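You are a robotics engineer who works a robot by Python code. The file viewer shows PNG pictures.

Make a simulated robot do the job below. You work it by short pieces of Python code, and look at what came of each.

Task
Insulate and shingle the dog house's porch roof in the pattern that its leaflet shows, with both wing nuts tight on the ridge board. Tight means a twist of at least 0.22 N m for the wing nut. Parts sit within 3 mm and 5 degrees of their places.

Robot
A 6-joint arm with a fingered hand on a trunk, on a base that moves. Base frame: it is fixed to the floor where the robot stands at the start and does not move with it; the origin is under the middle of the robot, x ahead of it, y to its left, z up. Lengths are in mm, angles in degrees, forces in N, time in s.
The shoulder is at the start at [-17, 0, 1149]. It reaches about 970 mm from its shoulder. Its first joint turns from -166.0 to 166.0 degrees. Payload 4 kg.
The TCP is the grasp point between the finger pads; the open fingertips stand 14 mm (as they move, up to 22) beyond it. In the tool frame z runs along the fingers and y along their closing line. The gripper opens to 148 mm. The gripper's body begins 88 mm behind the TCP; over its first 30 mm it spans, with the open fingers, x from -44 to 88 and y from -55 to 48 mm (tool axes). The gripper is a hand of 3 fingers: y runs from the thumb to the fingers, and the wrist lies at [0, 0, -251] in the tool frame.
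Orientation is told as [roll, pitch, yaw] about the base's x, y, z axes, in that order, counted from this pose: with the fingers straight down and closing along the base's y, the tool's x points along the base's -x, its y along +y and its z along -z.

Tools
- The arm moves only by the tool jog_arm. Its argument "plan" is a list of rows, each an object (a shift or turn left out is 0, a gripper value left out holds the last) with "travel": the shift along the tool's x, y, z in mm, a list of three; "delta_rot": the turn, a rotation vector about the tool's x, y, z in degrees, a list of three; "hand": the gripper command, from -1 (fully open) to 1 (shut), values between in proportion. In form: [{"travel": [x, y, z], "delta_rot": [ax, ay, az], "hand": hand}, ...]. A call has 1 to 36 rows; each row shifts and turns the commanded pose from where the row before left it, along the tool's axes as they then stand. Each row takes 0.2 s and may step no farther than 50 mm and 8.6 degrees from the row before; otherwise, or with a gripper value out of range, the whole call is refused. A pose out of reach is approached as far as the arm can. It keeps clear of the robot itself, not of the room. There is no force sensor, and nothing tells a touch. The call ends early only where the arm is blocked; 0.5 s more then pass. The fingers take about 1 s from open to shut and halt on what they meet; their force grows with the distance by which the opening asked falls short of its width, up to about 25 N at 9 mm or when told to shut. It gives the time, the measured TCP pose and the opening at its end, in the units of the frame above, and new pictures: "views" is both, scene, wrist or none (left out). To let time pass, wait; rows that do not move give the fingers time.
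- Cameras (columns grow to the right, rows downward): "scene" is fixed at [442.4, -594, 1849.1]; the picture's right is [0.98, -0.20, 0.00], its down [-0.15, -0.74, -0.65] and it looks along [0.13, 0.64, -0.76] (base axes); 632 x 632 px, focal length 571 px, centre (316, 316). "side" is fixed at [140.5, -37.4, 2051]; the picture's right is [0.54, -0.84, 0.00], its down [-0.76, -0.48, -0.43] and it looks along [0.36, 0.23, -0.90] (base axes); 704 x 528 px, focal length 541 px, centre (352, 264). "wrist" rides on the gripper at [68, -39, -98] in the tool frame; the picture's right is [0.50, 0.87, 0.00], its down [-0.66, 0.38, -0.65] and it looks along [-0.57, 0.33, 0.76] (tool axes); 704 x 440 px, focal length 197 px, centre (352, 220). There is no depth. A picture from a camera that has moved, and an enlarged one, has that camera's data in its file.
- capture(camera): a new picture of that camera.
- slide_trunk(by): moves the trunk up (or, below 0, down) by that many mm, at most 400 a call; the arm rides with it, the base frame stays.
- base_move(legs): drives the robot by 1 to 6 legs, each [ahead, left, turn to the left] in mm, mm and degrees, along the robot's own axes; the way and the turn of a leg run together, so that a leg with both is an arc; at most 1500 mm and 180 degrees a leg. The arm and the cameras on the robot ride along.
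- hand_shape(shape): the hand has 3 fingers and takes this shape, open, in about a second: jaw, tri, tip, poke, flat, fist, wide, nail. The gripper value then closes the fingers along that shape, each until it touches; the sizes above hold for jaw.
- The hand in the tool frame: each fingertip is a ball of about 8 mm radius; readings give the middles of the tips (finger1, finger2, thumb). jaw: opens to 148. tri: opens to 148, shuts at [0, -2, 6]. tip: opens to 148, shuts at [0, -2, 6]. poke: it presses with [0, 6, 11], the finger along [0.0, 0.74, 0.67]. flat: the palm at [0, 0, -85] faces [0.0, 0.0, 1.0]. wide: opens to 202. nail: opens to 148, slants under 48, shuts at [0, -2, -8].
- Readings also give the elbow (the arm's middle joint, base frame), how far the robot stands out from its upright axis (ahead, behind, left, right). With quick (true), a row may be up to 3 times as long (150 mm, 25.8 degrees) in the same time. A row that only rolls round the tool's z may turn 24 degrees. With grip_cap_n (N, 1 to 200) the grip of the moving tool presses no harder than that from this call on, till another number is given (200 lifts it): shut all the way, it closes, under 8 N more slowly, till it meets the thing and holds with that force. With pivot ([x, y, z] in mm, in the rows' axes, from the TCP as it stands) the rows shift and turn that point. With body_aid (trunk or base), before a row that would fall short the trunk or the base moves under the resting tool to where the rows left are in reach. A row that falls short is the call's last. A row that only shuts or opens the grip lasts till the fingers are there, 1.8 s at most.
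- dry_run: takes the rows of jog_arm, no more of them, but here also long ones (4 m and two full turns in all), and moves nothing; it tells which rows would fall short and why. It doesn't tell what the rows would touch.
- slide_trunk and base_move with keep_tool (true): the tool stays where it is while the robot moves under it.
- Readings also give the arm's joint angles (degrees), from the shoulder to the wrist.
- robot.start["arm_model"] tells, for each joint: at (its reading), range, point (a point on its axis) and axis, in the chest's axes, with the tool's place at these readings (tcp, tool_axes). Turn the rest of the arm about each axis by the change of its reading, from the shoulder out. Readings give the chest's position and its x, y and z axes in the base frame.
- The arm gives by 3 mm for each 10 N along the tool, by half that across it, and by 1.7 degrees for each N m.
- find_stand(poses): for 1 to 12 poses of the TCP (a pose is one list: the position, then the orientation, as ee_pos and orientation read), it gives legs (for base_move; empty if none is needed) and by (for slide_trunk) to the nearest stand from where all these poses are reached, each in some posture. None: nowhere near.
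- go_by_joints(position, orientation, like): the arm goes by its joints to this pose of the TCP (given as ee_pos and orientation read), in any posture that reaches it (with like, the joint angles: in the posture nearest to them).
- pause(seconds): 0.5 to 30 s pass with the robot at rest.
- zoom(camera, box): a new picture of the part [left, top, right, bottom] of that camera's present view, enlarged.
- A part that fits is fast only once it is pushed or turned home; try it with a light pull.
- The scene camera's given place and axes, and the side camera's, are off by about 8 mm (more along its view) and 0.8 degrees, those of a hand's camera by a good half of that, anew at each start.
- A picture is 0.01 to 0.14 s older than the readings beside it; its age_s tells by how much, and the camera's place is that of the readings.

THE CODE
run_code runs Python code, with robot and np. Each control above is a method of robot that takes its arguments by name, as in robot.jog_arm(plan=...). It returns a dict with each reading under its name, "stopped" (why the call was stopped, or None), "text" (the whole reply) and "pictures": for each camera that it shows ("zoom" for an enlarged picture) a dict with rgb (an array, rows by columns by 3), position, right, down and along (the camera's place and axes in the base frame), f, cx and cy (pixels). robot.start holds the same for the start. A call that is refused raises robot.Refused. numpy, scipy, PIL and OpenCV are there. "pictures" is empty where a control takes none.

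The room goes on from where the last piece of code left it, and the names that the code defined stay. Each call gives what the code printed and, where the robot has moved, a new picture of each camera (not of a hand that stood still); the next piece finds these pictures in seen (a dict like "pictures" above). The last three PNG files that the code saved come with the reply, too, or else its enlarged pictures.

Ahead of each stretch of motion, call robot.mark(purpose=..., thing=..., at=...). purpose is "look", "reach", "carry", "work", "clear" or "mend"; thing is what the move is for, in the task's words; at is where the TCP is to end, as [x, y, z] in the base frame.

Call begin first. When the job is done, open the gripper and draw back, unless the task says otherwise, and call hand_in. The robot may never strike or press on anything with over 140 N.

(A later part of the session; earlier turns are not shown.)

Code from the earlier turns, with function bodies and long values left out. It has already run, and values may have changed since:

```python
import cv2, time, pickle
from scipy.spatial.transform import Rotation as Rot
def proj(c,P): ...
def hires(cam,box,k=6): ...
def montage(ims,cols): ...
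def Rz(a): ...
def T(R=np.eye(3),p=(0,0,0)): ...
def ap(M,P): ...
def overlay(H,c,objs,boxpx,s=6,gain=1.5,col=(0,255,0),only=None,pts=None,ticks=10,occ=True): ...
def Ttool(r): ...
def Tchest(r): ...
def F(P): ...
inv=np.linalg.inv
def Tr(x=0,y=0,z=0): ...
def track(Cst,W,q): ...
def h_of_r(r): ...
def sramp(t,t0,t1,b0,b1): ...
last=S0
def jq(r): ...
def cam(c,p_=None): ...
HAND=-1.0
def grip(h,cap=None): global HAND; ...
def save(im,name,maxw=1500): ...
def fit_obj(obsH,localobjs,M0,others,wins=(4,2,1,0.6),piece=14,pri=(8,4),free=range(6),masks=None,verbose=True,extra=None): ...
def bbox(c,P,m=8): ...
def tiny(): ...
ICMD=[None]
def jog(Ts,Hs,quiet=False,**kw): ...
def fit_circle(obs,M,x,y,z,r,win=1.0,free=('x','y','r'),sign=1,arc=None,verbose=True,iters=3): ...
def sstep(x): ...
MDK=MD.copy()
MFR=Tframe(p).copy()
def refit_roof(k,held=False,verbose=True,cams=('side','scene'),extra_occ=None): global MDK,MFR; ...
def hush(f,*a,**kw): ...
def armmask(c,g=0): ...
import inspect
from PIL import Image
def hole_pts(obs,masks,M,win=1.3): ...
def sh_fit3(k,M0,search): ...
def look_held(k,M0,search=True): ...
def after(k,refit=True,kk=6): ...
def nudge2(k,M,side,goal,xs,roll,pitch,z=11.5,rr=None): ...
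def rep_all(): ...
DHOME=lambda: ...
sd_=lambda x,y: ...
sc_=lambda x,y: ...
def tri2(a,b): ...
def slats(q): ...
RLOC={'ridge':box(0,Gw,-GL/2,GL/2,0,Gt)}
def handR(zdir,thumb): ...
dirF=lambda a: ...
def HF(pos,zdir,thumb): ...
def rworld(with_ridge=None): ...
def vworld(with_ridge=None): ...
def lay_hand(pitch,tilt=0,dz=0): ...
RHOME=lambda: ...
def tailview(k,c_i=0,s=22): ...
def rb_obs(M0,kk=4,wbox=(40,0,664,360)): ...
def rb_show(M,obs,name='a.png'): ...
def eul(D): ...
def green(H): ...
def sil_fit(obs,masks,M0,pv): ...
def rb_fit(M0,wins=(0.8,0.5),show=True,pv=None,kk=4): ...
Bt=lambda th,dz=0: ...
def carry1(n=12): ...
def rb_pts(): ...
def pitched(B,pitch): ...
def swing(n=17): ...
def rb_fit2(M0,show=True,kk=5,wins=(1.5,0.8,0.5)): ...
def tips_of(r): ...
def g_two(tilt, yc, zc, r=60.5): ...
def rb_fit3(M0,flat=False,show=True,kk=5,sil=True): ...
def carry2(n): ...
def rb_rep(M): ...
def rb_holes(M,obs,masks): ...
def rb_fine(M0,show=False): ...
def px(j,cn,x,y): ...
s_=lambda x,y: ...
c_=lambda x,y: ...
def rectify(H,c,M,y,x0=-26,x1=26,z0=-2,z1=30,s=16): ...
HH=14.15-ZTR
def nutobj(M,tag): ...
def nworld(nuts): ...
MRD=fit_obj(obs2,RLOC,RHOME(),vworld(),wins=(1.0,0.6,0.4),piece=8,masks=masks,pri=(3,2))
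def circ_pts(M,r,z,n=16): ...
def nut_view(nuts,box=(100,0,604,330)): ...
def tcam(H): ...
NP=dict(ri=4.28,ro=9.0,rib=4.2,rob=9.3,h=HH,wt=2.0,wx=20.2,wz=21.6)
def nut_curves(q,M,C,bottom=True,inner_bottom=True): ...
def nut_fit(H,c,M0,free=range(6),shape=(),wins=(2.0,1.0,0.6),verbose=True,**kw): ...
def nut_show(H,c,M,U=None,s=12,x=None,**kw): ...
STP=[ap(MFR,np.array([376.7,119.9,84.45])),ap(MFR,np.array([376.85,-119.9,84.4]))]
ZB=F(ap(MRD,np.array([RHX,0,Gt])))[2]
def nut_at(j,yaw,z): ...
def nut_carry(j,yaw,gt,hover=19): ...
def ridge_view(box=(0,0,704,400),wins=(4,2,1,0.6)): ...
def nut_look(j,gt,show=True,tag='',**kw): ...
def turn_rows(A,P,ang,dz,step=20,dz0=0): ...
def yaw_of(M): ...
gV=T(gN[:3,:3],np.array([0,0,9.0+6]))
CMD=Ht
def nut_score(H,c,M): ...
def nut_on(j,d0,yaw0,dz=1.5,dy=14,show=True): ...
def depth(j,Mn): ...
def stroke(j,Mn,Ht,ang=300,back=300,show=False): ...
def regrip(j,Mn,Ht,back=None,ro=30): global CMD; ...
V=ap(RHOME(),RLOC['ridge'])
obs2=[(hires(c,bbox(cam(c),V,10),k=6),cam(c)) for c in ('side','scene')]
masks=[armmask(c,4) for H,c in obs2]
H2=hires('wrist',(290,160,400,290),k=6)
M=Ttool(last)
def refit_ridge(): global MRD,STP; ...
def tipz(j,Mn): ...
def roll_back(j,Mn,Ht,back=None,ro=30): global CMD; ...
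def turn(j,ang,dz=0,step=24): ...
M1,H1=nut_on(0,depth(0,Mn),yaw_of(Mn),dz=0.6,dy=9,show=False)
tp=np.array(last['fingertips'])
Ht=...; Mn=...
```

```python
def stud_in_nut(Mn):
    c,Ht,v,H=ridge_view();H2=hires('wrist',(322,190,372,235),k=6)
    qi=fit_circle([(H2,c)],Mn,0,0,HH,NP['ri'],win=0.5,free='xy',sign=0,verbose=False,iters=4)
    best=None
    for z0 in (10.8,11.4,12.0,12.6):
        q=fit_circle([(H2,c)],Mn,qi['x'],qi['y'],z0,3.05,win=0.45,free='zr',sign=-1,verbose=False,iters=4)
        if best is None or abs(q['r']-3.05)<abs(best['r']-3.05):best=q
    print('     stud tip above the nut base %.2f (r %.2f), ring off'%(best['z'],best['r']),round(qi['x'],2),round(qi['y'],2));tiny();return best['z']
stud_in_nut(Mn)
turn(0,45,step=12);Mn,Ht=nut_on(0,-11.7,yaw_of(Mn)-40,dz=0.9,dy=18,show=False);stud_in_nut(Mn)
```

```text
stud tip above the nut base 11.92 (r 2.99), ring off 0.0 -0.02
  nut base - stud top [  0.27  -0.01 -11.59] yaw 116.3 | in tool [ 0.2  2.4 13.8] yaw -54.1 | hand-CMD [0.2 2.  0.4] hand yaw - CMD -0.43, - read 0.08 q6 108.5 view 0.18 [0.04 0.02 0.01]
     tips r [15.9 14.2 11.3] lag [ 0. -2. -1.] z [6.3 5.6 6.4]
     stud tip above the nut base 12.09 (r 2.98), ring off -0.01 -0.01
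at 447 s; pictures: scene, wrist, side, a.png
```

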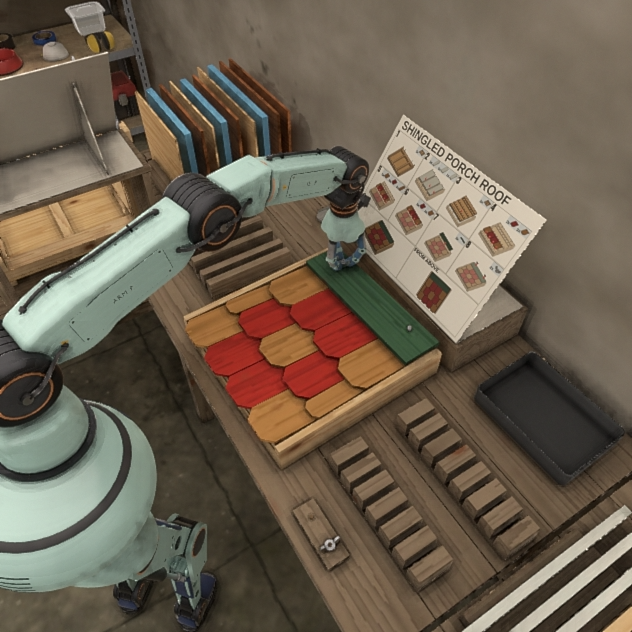

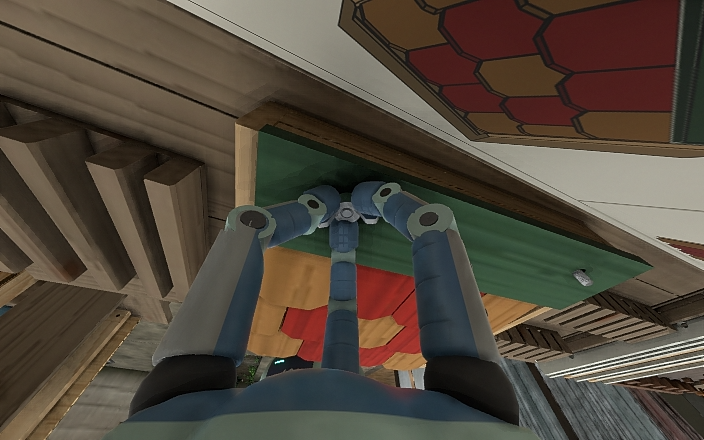

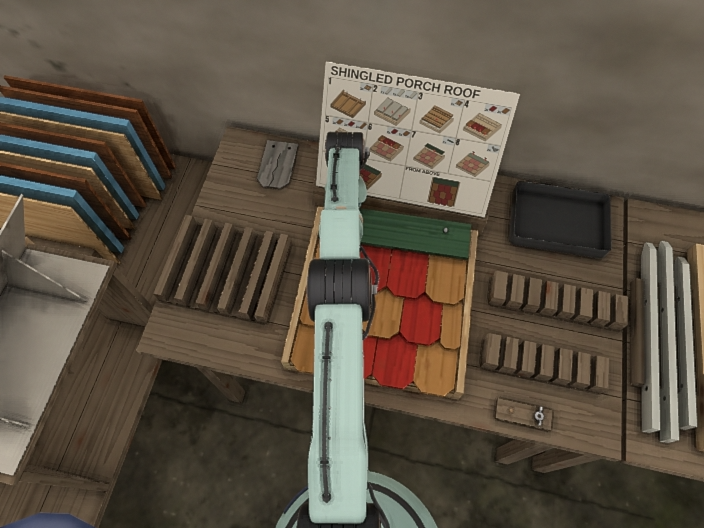

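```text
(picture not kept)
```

```python
turn(0,56,step=12);Mn,Ht=nut_on(0,-11.8,yaw_of(Mn)-48,dz=0.9,dy=21,show=True);stud_in_nut(Mn);Mn,Ht=nut_on(0,depth(0,Mn),yaw_of(Mn),dz=0.3,dy=3,show=True)
```

```text
nut base - stud top [  0.19   0.05 -12.1 ] yaw 61.1 | in tool [ 0.2  2.6 14. ] yaw -53.7 | hand-CMD [1.9 1.3 0. ] hand yaw - CMD -0.09, - read 0.21 q6 164.5 view 0.14 [0.02 0.02 0.02]
     tips r [15.9 14.6 11.3] lag [ 0.  2. -1.] z [6.3 5.3 6.4]
     stud tip above the nut base 12.29 (r 2.98), ring off 0.01 -0.03
  nut base - stud top [  0.19   0.06 -12.11] yaw 61.1 | in tool [ 0.2  2.6 14. ] yaw -53.7 | hand-CMD [1.9 1.3 0. ] hand yaw - CMD -0.09, - read 0.21 q6 164.5 view 0.14 [0.02 0.02 0.02]
     tips r [15.9 14.6 11.3] lag [ 0.  2. -1.] z [6.3 5.3 6.4]
at 449 s; pictures: scene, wrist, side, a.png
```

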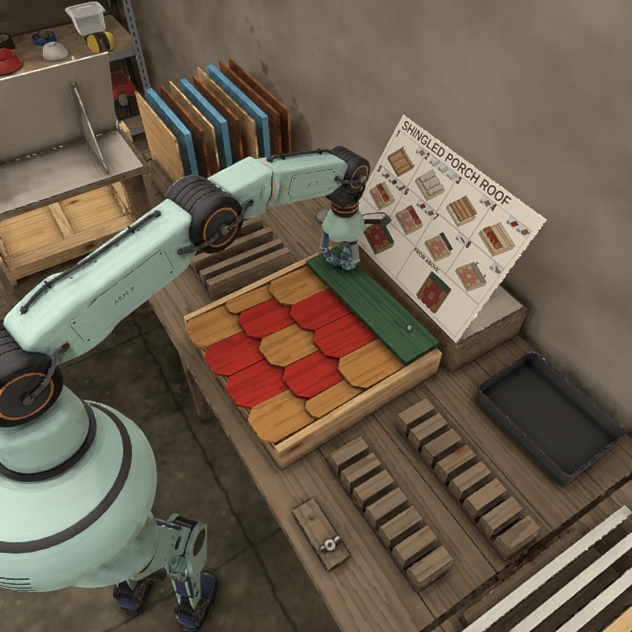

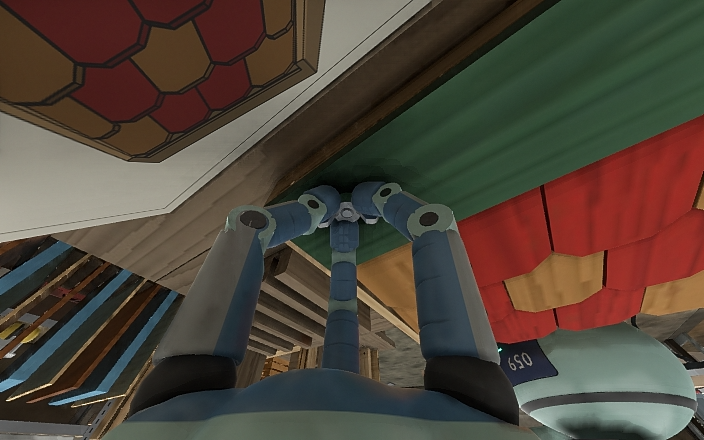

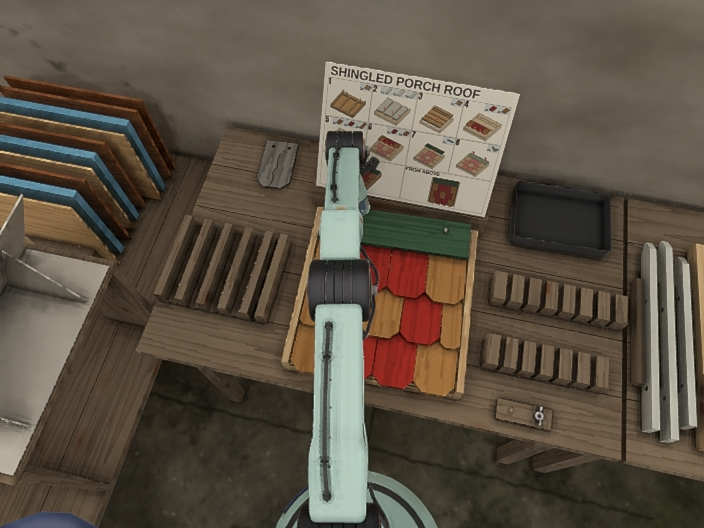

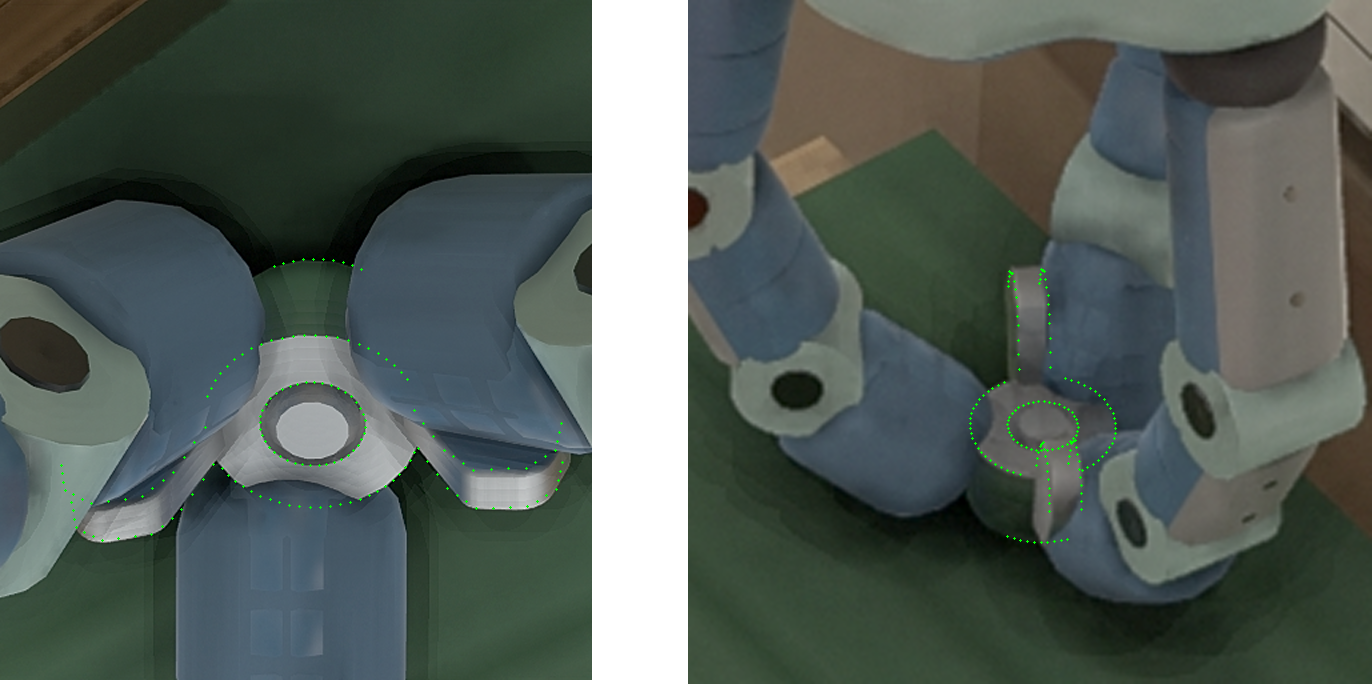

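```python
def tipz(j,Mn): return max(F(Mn[:3,3])[2]+7.6,ZB+9.2)
def let_go(j,Mn,ro=30):
    hush(grip,h_of_r(ro));return nut_on(j,depth(j,Mn),yaw_of(Mn),dz=0.6,dy=12,show=False)
Mn,Ht=let_go(0,Mn);refit_roof(13,extra_occ={'ridge':ap(MRD,RLOC['ridge'])});refit_ridge()
Mn,Ht=roll_back(0,Mn,Ht,back=240)
hush(grip,1,14);Mn,H1=nut_on(0,depth(0,Mn),yaw_of(Mn),dz=0.6,dy=9,show=False)
def inyaw(Mn,Ht): g=inv(Ht)@Mn;return np.degrees(np.arctan2(g[1,0],-g[0,0]))
y0=inyaw(Mn,H1);tp=np.array(last['fingertips'])
if np.hypot(tp[:,0],tp[:,1]).min()>10.5:
    turn(0,45,step=12);Mn,Ht=nut_on(0,-12.3,yaw_of(Mn)-35,dz=0.6,dy=24,show=False);stud_in_nut(Mn);print('lag',inyaw(Mn,Ht)-y0)
```

```text
nut base - stud top [  0.06   0.11 -12.12] yaw 60.6 | in tool [-0.7  0.5 14.8] yaw -54.1 | hand-CMD [ 0.4 -0.4  0.8] hand yaw - CMD -0.14, - read 0.06 q6 164.4 view 0.12 [0.02 0.02 0.02]
     tips r [31.3 30.2 29.5] lag [ 1.  0. -1.] z [6.1 6.2 5.9]
   frame moved [-1.  -0.6] yaw 0.09 | deck in frame [-0.5  0.3] yaw 0.07
   holes off (L,R) [[-0.61, 0.19, 0.62], [1.66, 0.2, 0.47]] rot [ 0.04 -0.22  0.54]
  nut base - stud top [  0.14   0.11 -12.21] yaw 60.9 | in tool [-1.3  0.7 14.1] yaw 60.1 | hand-CMD [-1.2 -0.7 -1.2] hand yaw - CMD 0.21, - read 0.14 q6 -82.0 view 0.07 [0.04 0.02 0.01]
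     tips r [30.8 30.2 29.5] lag [ 1.  0. -1.] z [5.8 6.2 5.9]
  nut base - stud top [  0.16   0.04 -12.2 ] yaw 60.9 | in tool [-0.2 -0.7 15.1] yaw 60.2 | hand-CMD [ 0.   0.8 -0.2] hand yaw - CMD 0.13, - read 0.06 q6 -81.5 view 0.08 [0.04 0.02 0.01]
     tips r [30.8 30.2 29.5] lag [ 1.  0. -1.] z [5.8 6.2 5.9]
     hand - aim [ 0.   0.8 -0.2]
  nut base - stud top [  0.17   0.   -12.21] yaw 60.9 | in tool [-0.1 -0.7 15.2] yaw 60.2 | hand-CMD [ 0.2 -0.1  0.1] hand yaw - CMD -0.06, - read 0.10 q6 -81.5 view 0.08 [0.04 0.02 0.01]
     tips r [15.4 15.6 18.2] lag [-1. -4. -2.] z [6.9 7.3 6.1]
  nut base - stud top [ -0.31   0.41 -10.63] yaw 11.8 | in tool [ 2.9 -1.6 14.2] yaw 56.2 | hand-CMD [ 2.3 -1.1  0.7] hand yaw - CMD -0.21, - read 0.25 q6 -36.4 view 0.07 [0.07 0.04 0.03]
     tips r [13.9 12.1 14.9] lag [ 1. -8. -2.] z [6.2 5.3 5.7]
     stud tip above the nut base 11.71 (r 3.57), ring off 0.58 -0.7
lag -3.9856026910888858
at 457 s; pictures: scene, wrist, side, a.png
```

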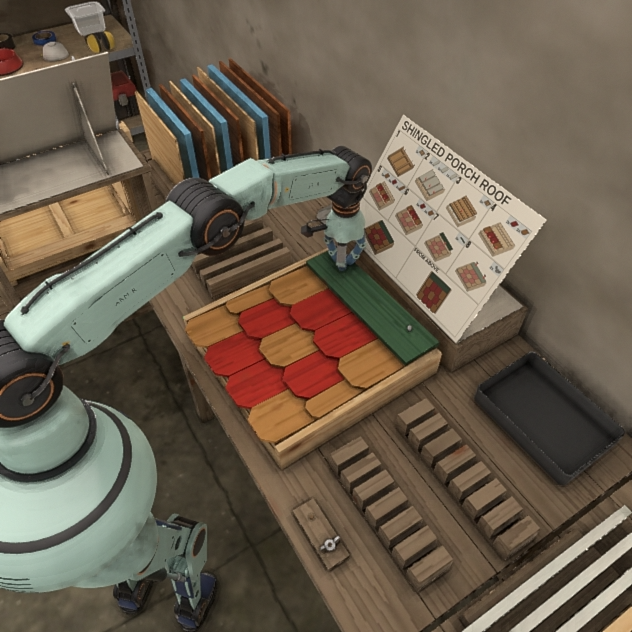

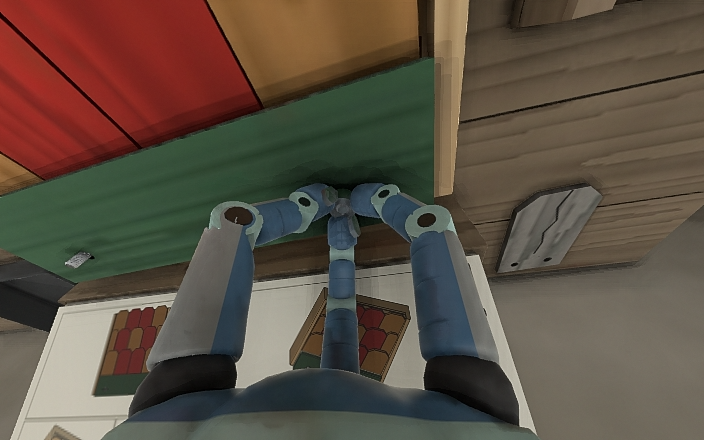

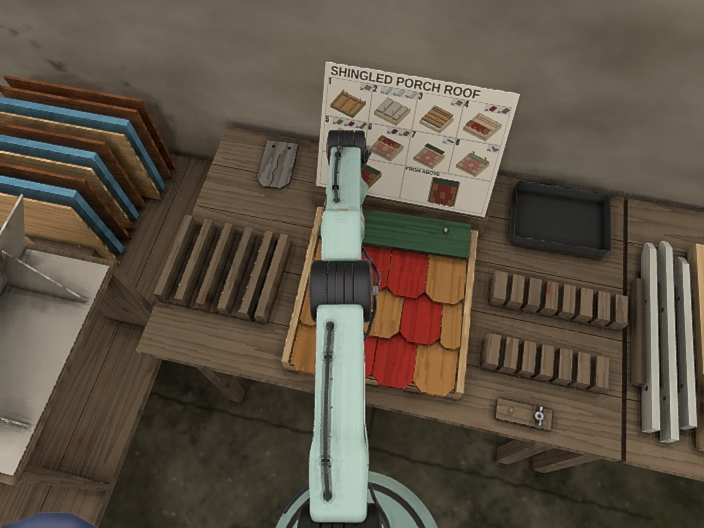

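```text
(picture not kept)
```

```python
c,Ht,v,H=ridge_view();save(overlay(H,c,vworld(MRD),[0,0,704,400],s=2,gain=1.6,ticks=0),'b.png');print(np.round(v['x'],2),np.round(v['sd'],2))
Mn,Ht=nut_on(0,-12.3,12,dz=0.3,dy=6,show=True)
```

```text
[-1.26 -0.32  0.15  0.09  0.28 -0.  ] [0.16 0.1  0.14 0.07 0.04 0.03]
  nut base - stud top [  1.25  -0.5  -14.14] yaw 9.5 | in tool [ 1.2 -1.2 17.7] yaw 53.9 | hand-CMD [ 2.3 -1.1  0.7] hand yaw - CMD -0.21, - read 0.25 q6 -36.4 view 0.07 [0.07 0.04 0.03]
     tips r [13.9 12.1 14.9] lag [ 1. -8. -2.] z [6.2 5.3 5.7]
at 457 s; pictures: b.png, a.png
```

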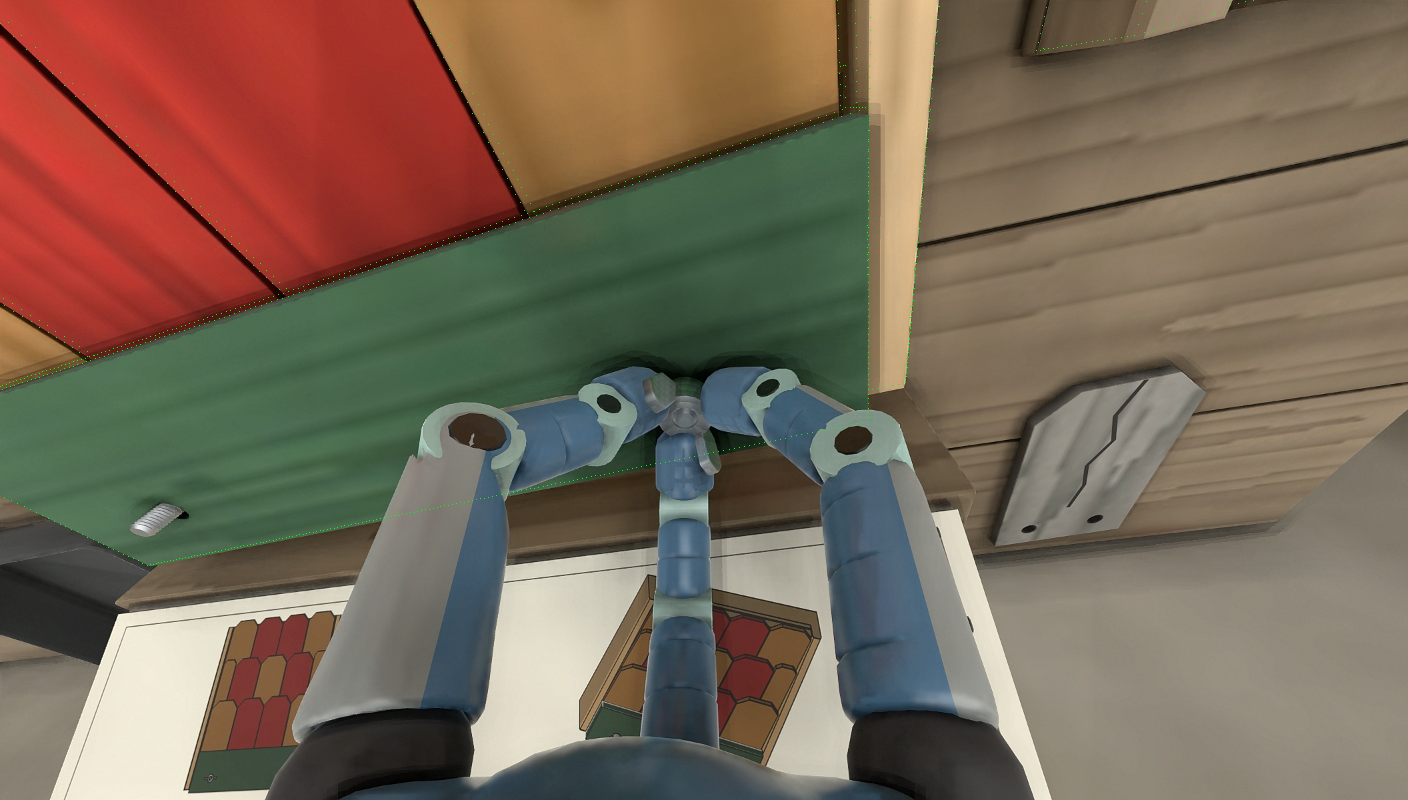

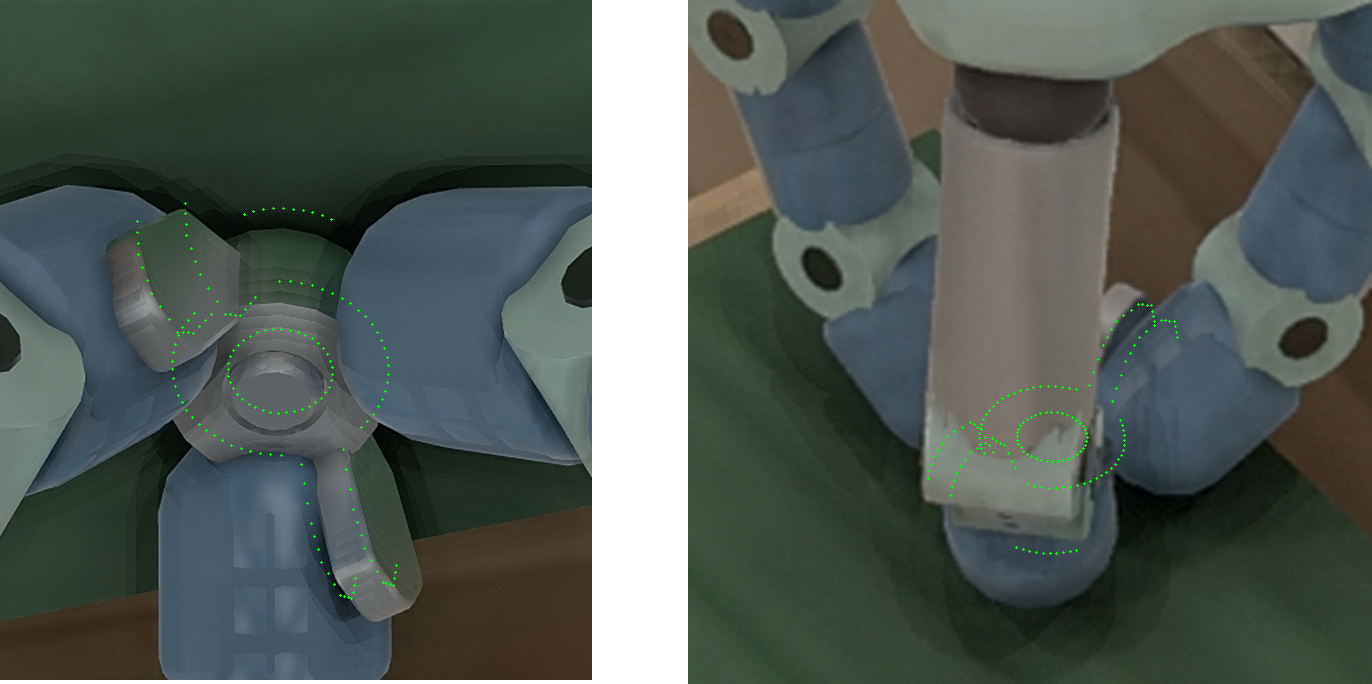

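```python
def grad_img(H):
    if 'gx' not in H:
        im=cv2.GaussianBlur(H['img'].astype(np.float32),(0,0),1.2);L=np.log(im+10);gy,gx=np.gradient(L,axis=(0,1));H['gx'],H['gy']=gx,gy
    return H['gx'],H['gy']
def curve_score(H,c,curves,M):
    gx,gy=grad_img(H);s=[]
    for P in curves:
        u=proj(c,ap(M,P));tg=np.gradient(u,axis=0);n=np.c_[tg[:,1],-tg[:,0]];n/=np.linalg.norm(n,axis=1)[:,None]+1e-9
        q=np.round((u-[H['x0'],H['y0']])*H['k']-0.5).astype(int);q[:,0]=q[:,0].clip(0,gx.shape[1]-1);q[:,1]=q[:,1].clip(0,gx.shape[0]-1)
        g=np.abs(gx[q[:,1],q[:,0]]*n[:,:1]+gy[q[:,1],q[:,0]]*n[:,1:]).max(1);s.append(np.minimum(g,0.035))
    return np.concatenate(s).mean()
def nut_on(j,d0,yaw0,dz=None,dy=30,show=True):
    c,Ht,v,H=ridge_view();H2=hires('wrist',(308,160,382,245),k=6);M0=nut_at(j,yaw0,F(STP[j])[2]+d0)
    cur=nut_curves(NP,M0,c['C'],inner_bottom=False);hub=[P for nm,P in cur if nm!='w']+[circ_pts(np.eye(4),3.0,-d0,30)];wg=[P for nm,P in cur if nm=='w']
    cand=[Tr(x,y,0)@M0 for x in np.arange(-1.5,1.51,0.15) for y in np.arange(-1.5,1.51,0.15)];M0=cand[int(np.argmax([curve_score(H2,c,hub,M) for M in cand]))]
    cand=[M0@T(Rz(a)) for a in np.arange(-dy,dy+.1,0.5)];sc=np.array([curve_score(H2,c,wg,M) for M in cand]);M0=cand[int(sc.argmax())]
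    Mn,x,U=nut_fit(H2,c,M0,free=(0,1,5),wins=(0.5,),verbose=False,inner_bottom=False)
    q=fit_circle([(H2,c)],Mn,0,0,-d0,3.0,win=0.4,free='z',sign=0,verbose=False,iters=3)
    g=inv(Ht)@Mn;Rd=np.degrees(Rot.from_matrix(Ht[:3,:3]@CMD[:3,:3].T).as_rotvec());Rr=np.degrees(Rot.from_matrix(Ht[:3,:3]@Ttool(last)[:3,:3].T).as_rotvec())
    print('  nut off',(F(Mn[:3,3])-F(STP[j]))[:2].round(2),'stud in %.2f'%q['z'],'yaw %.1f'%yaw_of(Mn),'| in tool',g[:3,3].round(1),'yaw %.1f'%inyaw(Mn,Ht),'| hand-CMD',(F(Ht[:3,3])-F(CMD[:3,3])).round(1),'hand yaw - CMD %.2f, - read %.2f'%(Rd[2],Rr[2]),'q6 %.1f'%jq(last)[5],'sc %.1f'%(sc.max()/np.median(sc)))
    tp=np.array(last['fingertips']);print('     tips r',np.hypot(tp[:,0],tp[:,1]).round(1),'lag',((np.array([30,150,270])-np.degrees(np.arctan2(tp[:,1],tp[:,0]))+180)%360-180).round(0),'z',tp[:,2])
    if show:
        u=proj(cam('scene'),STP[j][None])[0];Hs_=hires('scene',(int(u[0])-18,int(u[1])-22,int(u[0])+18,int(u[1])+14),k=6)
        save(montage([nut_show(H2,c,Mn,s=8,inner_bottom=False),nut_show(Hs_,cam('scene'),Mn,s=19,inner_bottom=False)],2),'a.png')
    else: tiny()
    return Mn,Ht
Mn,Ht=nut_on(0,-12.4,25)
```

```text
nut off [ 0.8 -1.9] stud in 12.83 yaw 2.9 | in tool [ 0.5 -2.5 16. ] yaw 47.3 | hand-CMD [ 2.3 -1.1  0.7] hand yaw - CMD -0.21, - read 0.25 q6 -36.4 sc 1.5
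     tips r [13.9 12.1 14.9] lag [ 1. -8. -2.] z [6.2 5.3 5.7]
at 457 s; pictures: a.png
```

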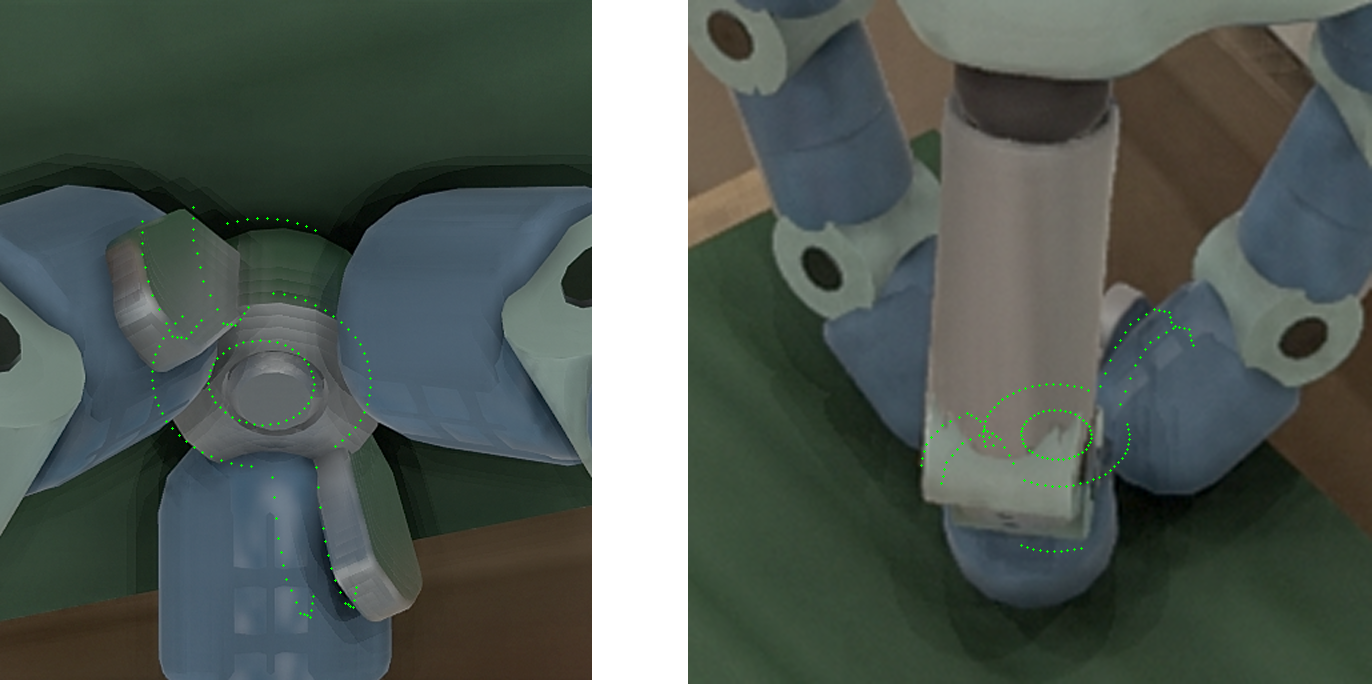

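```python
src=inspect.getsource(nut_on).replace("cand=[Tr(x,y,0)@M0 for x in np.arange(-1.5,1.51,0.15) for y in np.arange(-1.5,1.51,0.15)];M0=cand[int(np.argmax([curve_score(H2,c,hub,M) for M in cand]))]",
"for rg,st in ((4,0.25),(0.3,0.1)):\n        cand=[Tr(x,y,0)@M0 for x in np.arange(-rg,rg+.01,st) for y in np.arange(-rg,rg+.01,st)];M0=cand[int(np.argmax([curve_score(H2,c,hub,M) for M in cand]))]")
exec(src)
Mn,Ht=nut_on(0,-12.4,20);print((F(Ttool(last)[:3,3])-F(ICMD[0][:3,3])).round(1))
```

```text
nut off [ 2.08 -1.13] stud in 12.53 yaw 18.0 | in tool [ 0.1 -1.1 16. ] yaw 62.4 | hand-CMD [ 2.3 -1.1  0.7] hand yaw - CMD -0.21, - read 0.25 q6 -36.4 sc 1.8
     tips r [13.9 12.1 14.9] lag [ 1. -8. -2.] z [6.2 5.3 5.7]
[-0.  -3.4 -0.1]
at 457 s; pictures: a.png
```

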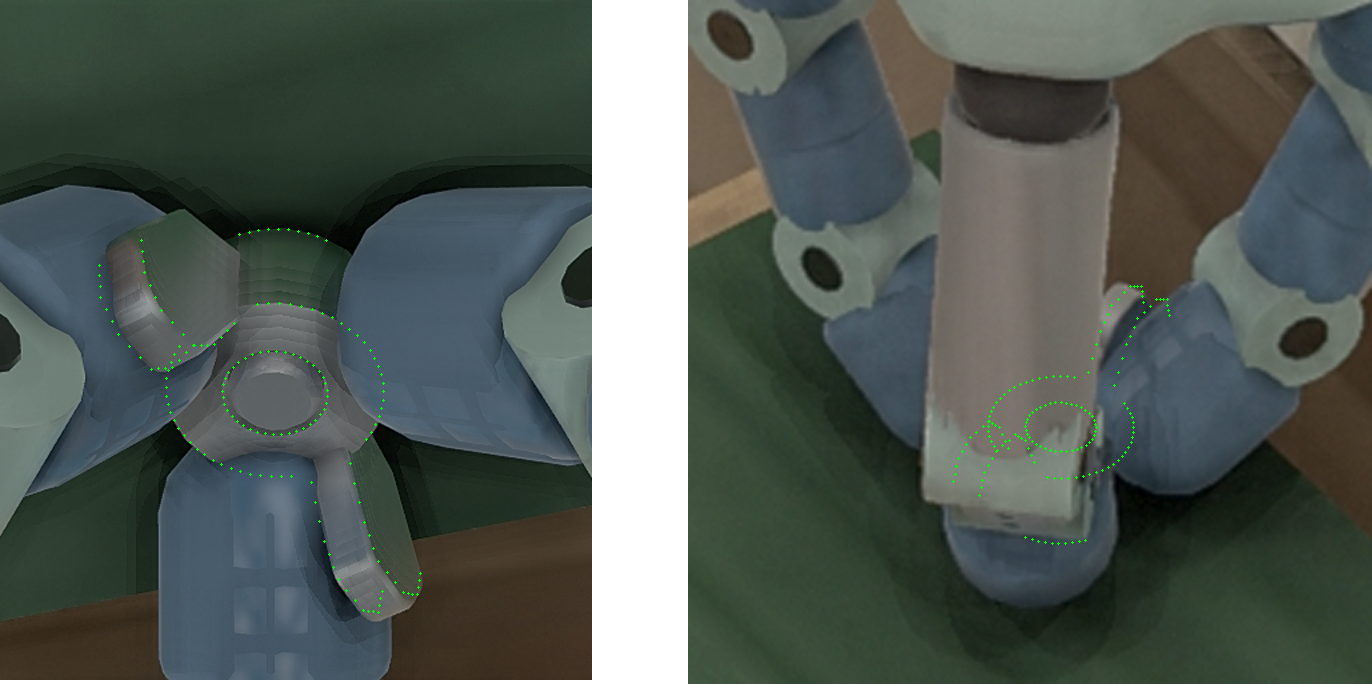

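```python
src=src.replace("    return Mn,Ht","    o=Tr(*((STP[j]-Mn[:3,3])*[1,1,0]));return o@Mn,o@Ht");exec(src)
turn(0,40,step=10);Mn,Ht=nut_on(0,-12.55,yaw_of(Mn)-30)
```

```text
nut off [ 0.14 -0.12] stud in 12.58 yaw -21.9 | in tool [ 0.9 -1.5 15. ] yaw 63.0 | hand-CMD [ 0.9 -1.  -0.4] hand yaw - CMD -0.61, - read -0.05 q6 3.5 sc 2.0
     tips r [13.9 12.1 14.9] lag [ 1. -8. -2.] z [6.2 5.3 5.7]
at 458 s; pictures: scene, wrist, side, a.png
```

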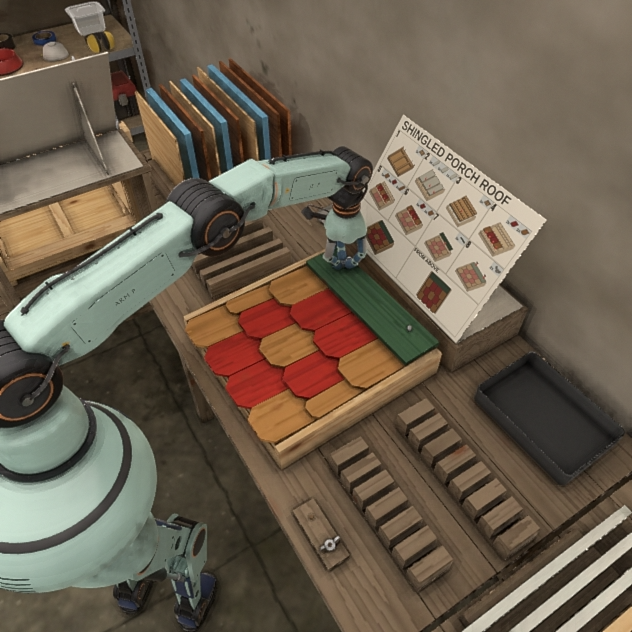

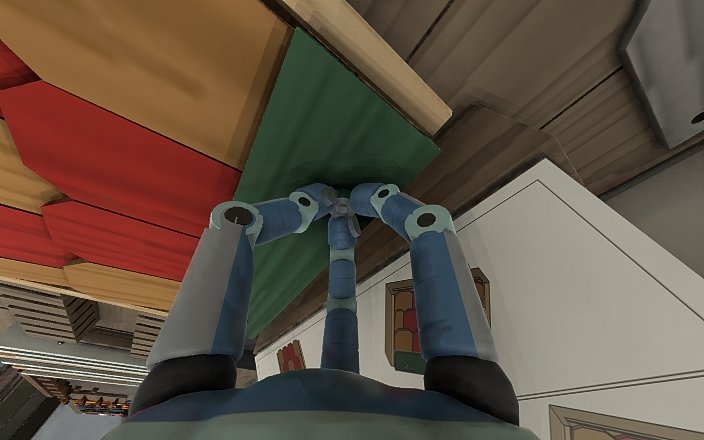

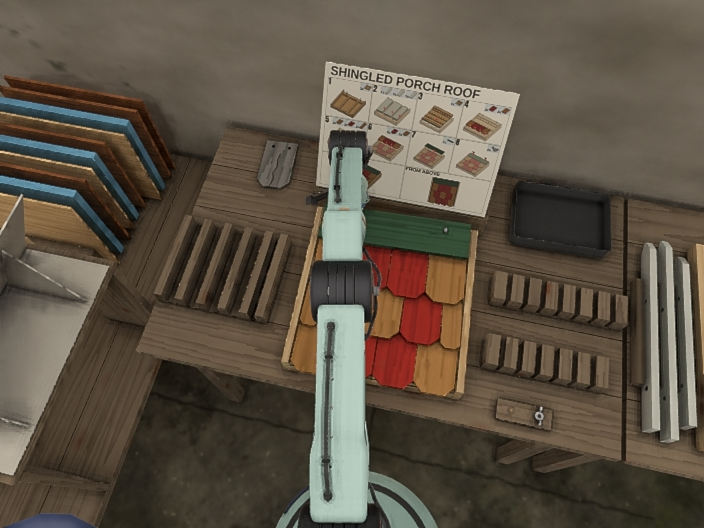

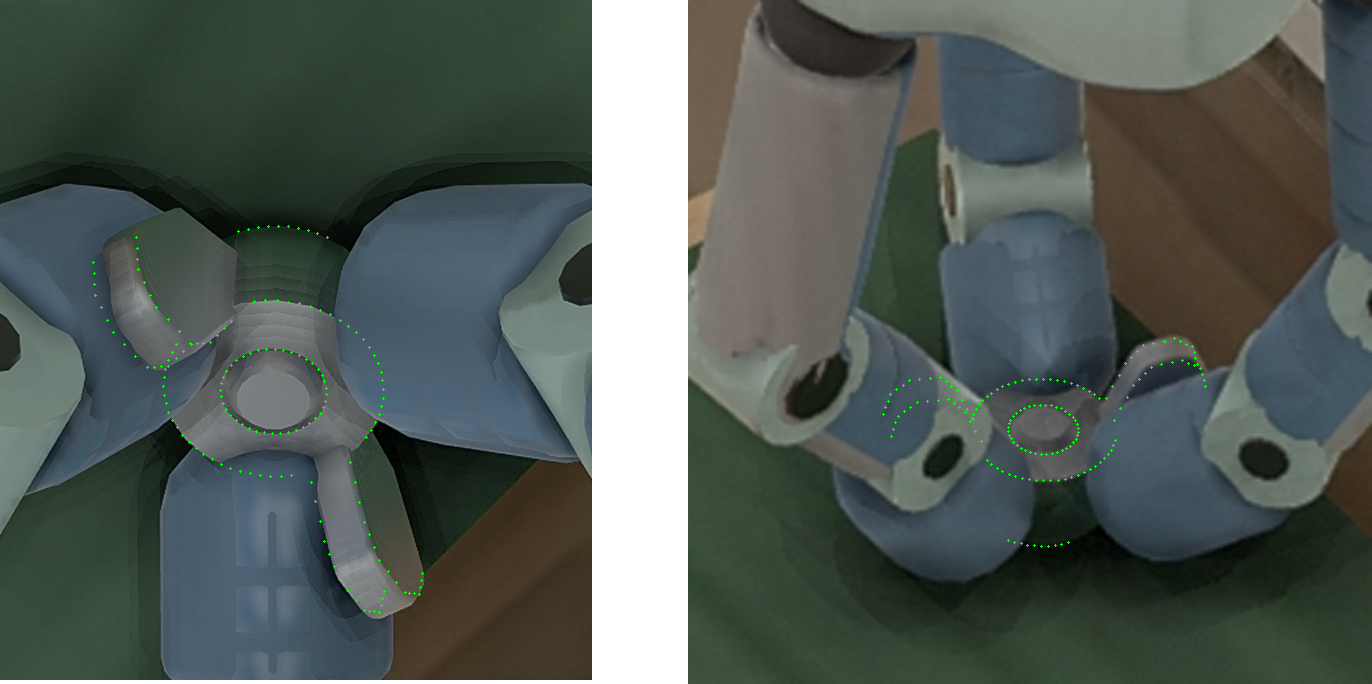

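```python
y0=inyaw(Mn,Ht);d=-12.6
while jq(last)[5]<120:
    turn(0,45,step=12);d-=0.15;Mn,Ht=nut_on(0,d,yaw_of(Mn)-33,dy=30)
    if inyaw(Mn,Ht)-y0>4:break
```

```text
nut off [-0.02 -0.18] stud in 12.71 yaw -65.2 | in tool [ 1.  -1.6 15.1] yaw 64.5 | hand-CMD [-0.  -1.6 -0.6] hand yaw - CMD -0.49, - read 0.06 q6 48.4 sc 1.9
     tips r [13.9 10.9 14.9] lag [ 1. -0. -2.] z [6.2 5.9 5.7]
  nut off [-0.12 -0.06] stud in 12.83 yaw -101.3 | in tool [ 2.2 -1.9 15.1] yaw 73.0 | hand-CMD [-2.2 -1.5 -0.7] hand yaw - CMD -0.03, - read -0.07 q6 92.8 sc 1.8
     tips r [14.2  9.6 14.9] lag [ 3.  8. -2.] z [6.1 5.8 5.7]
at 461 s; pictures: scene, wrist, side, a.png
```

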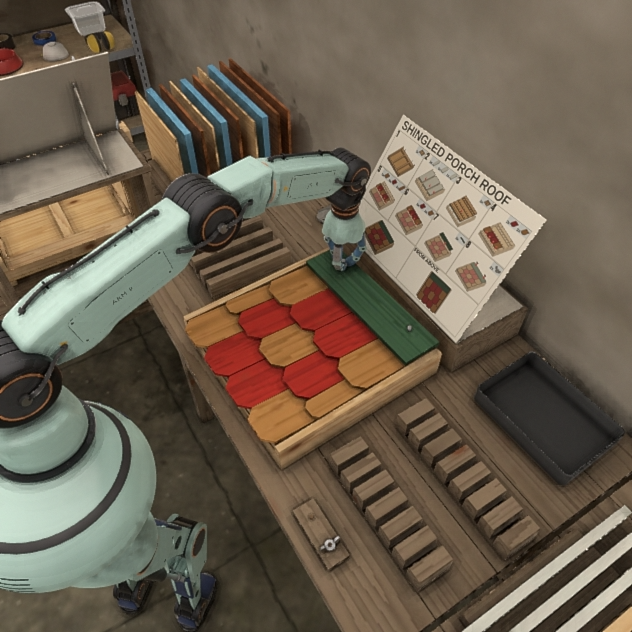

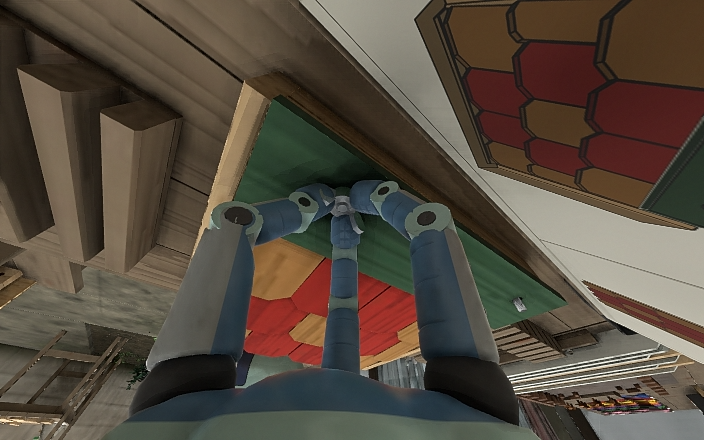

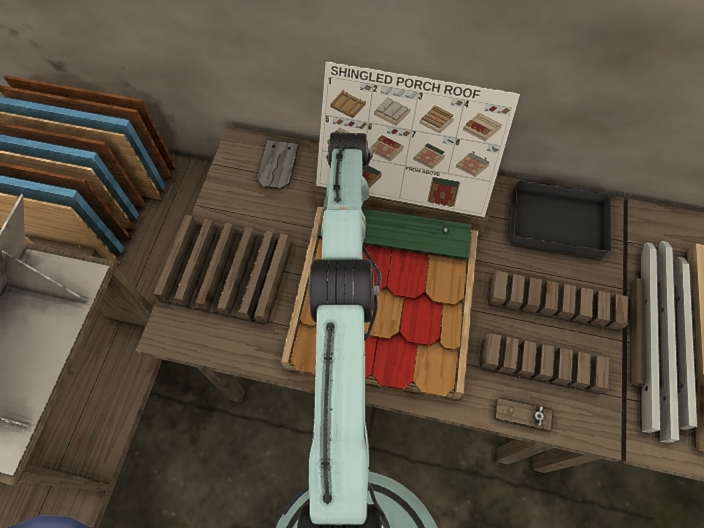

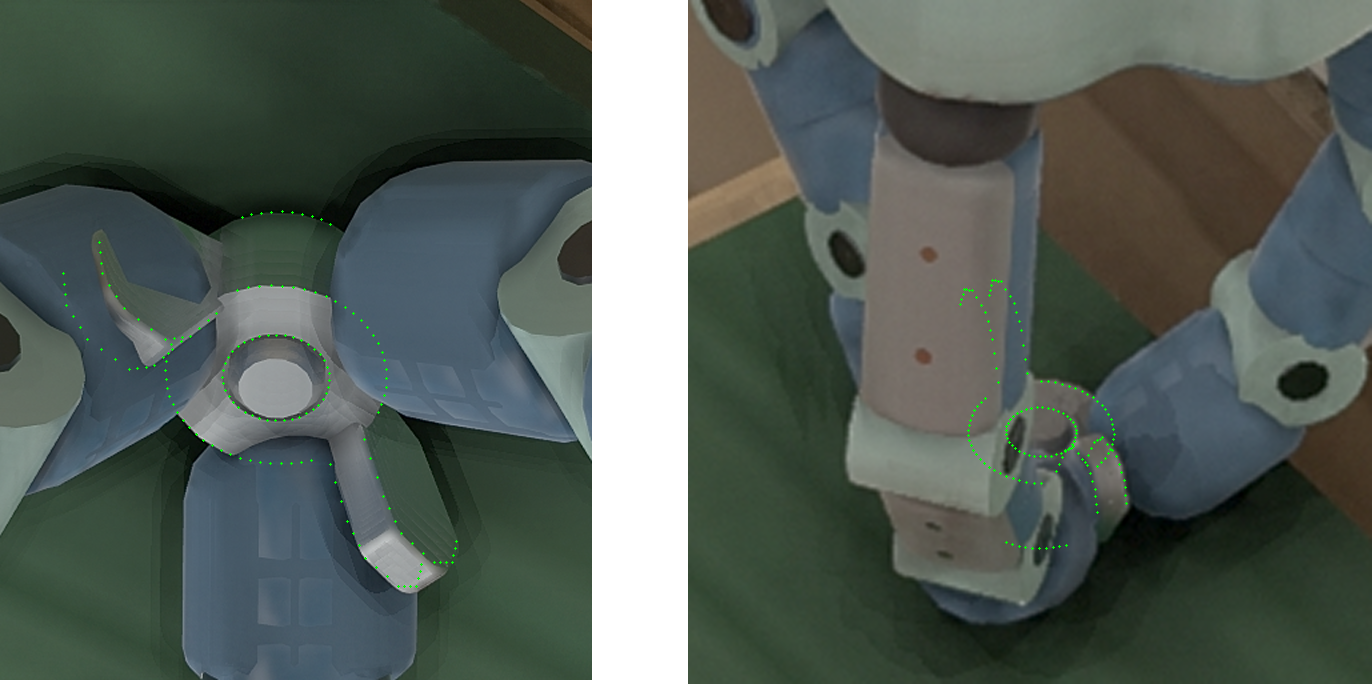

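```python
turn(0,15,step=5);Mn,Ht=nut_on(0,-12.87,yaw_of(Mn)-7,dy=15);M=Ttool(last);print((F(M[:3,3])-F(ICMD[0][:3,3])).round(1),np.degrees(Rot.from_matrix(M[:3,:3]@ICMD[0][:3,:3].T).as_rotvec()).round(2))
```

```text
nut off [-0.1  -0.15] stud in 12.92 yaw -118.5 | in tool [ 1.7 -1.9 15.2] yaw 70.4 | hand-CMD [-1.9 -1.  -0.5] hand yaw - CMD 0.43, - read 0.09 q6 107.6 sc 1.7
     tips r [13.9 10.2 14.9] lag [ 4.  6. -2.] z [6.1 6.2 5.7]
[-3.4 -2.3  0.1] [0.01 0.15 0.78]
at 462 s; pictures: scene, wrist, side, a.png
```

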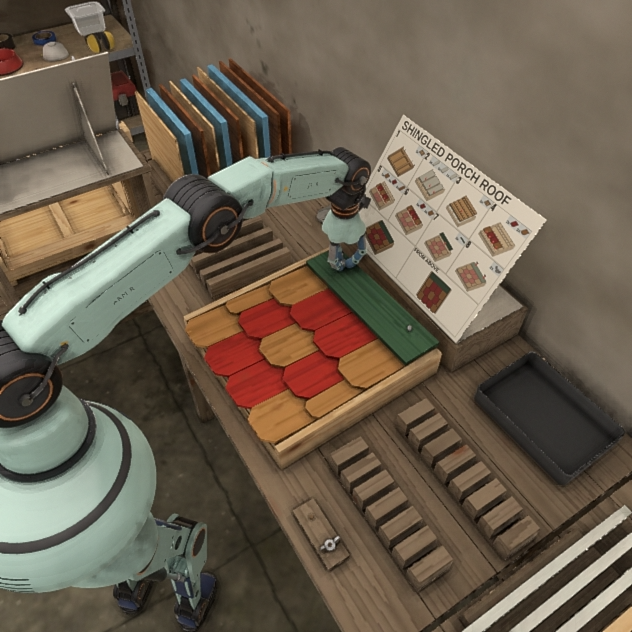

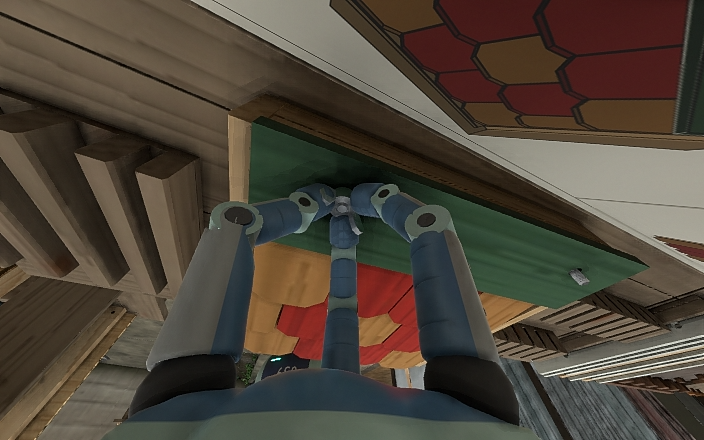

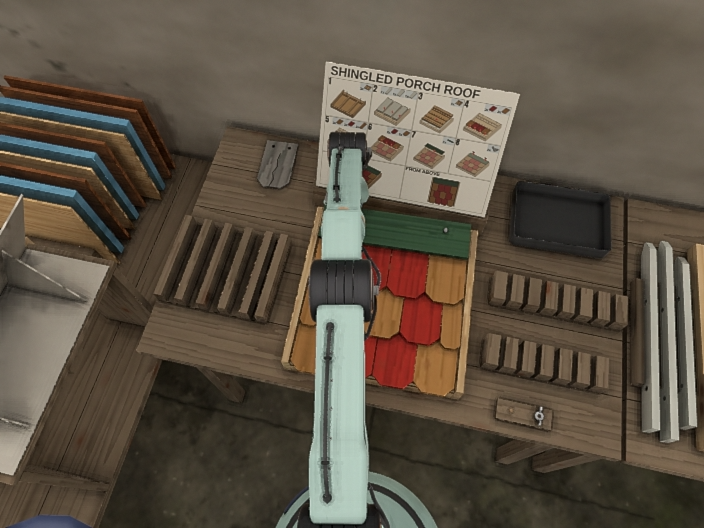

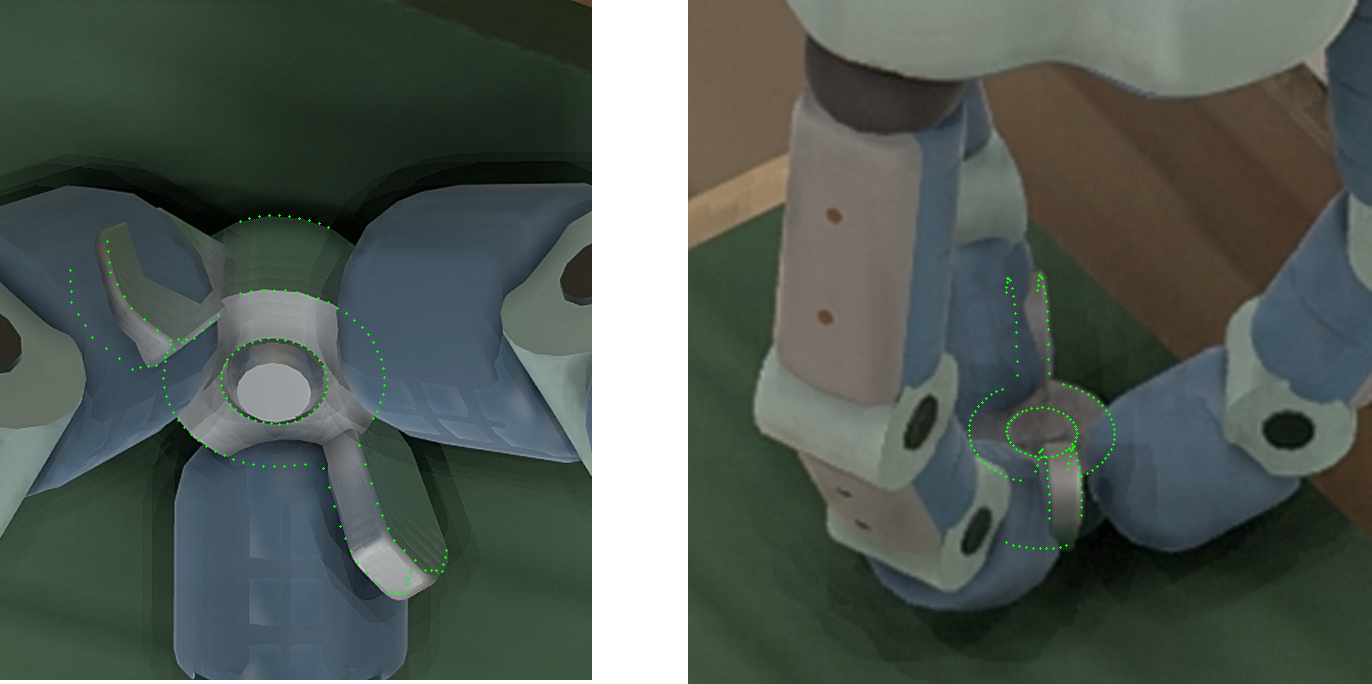

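```python
def step(j,a,d,**kw):
    global Mn,Ht
    turn(j,a,step=8);Mn,Ht=nut_on(j,d,yaw_of(Mn)-a/2,dy=a/2+9,**kw);M=Ttool(last);print('     read-chain',(F(M[:3,3])-F(ICMD[0][:3,3])).round(1),np.degrees(Rot.from_matrix(M[:3,:3]@ICMD[0][:3,:3].T).as_rotvec()).round(2))
step(0,25,-12.95)
```

```text
nut off [-0.08  0.14] stud in 12.95 yaw -138.0 | in tool [ 2.8 -1.8 14.9] yaw 75.9 | hand-CMD [-3.   0.8 -1. ] hand yaw - CMD 0.32, - read 0.08 q6 132.8 sc 1.6
     tips r [14.8 10.2 13.8] lag [3. 6. 0.] z [5.9 6.2 3.8]
     read-chain [-4.  -1.8  0.1] [0.18 0.4  0.68]
at 463 s; pictures: scene, wrist, side, a.png
```

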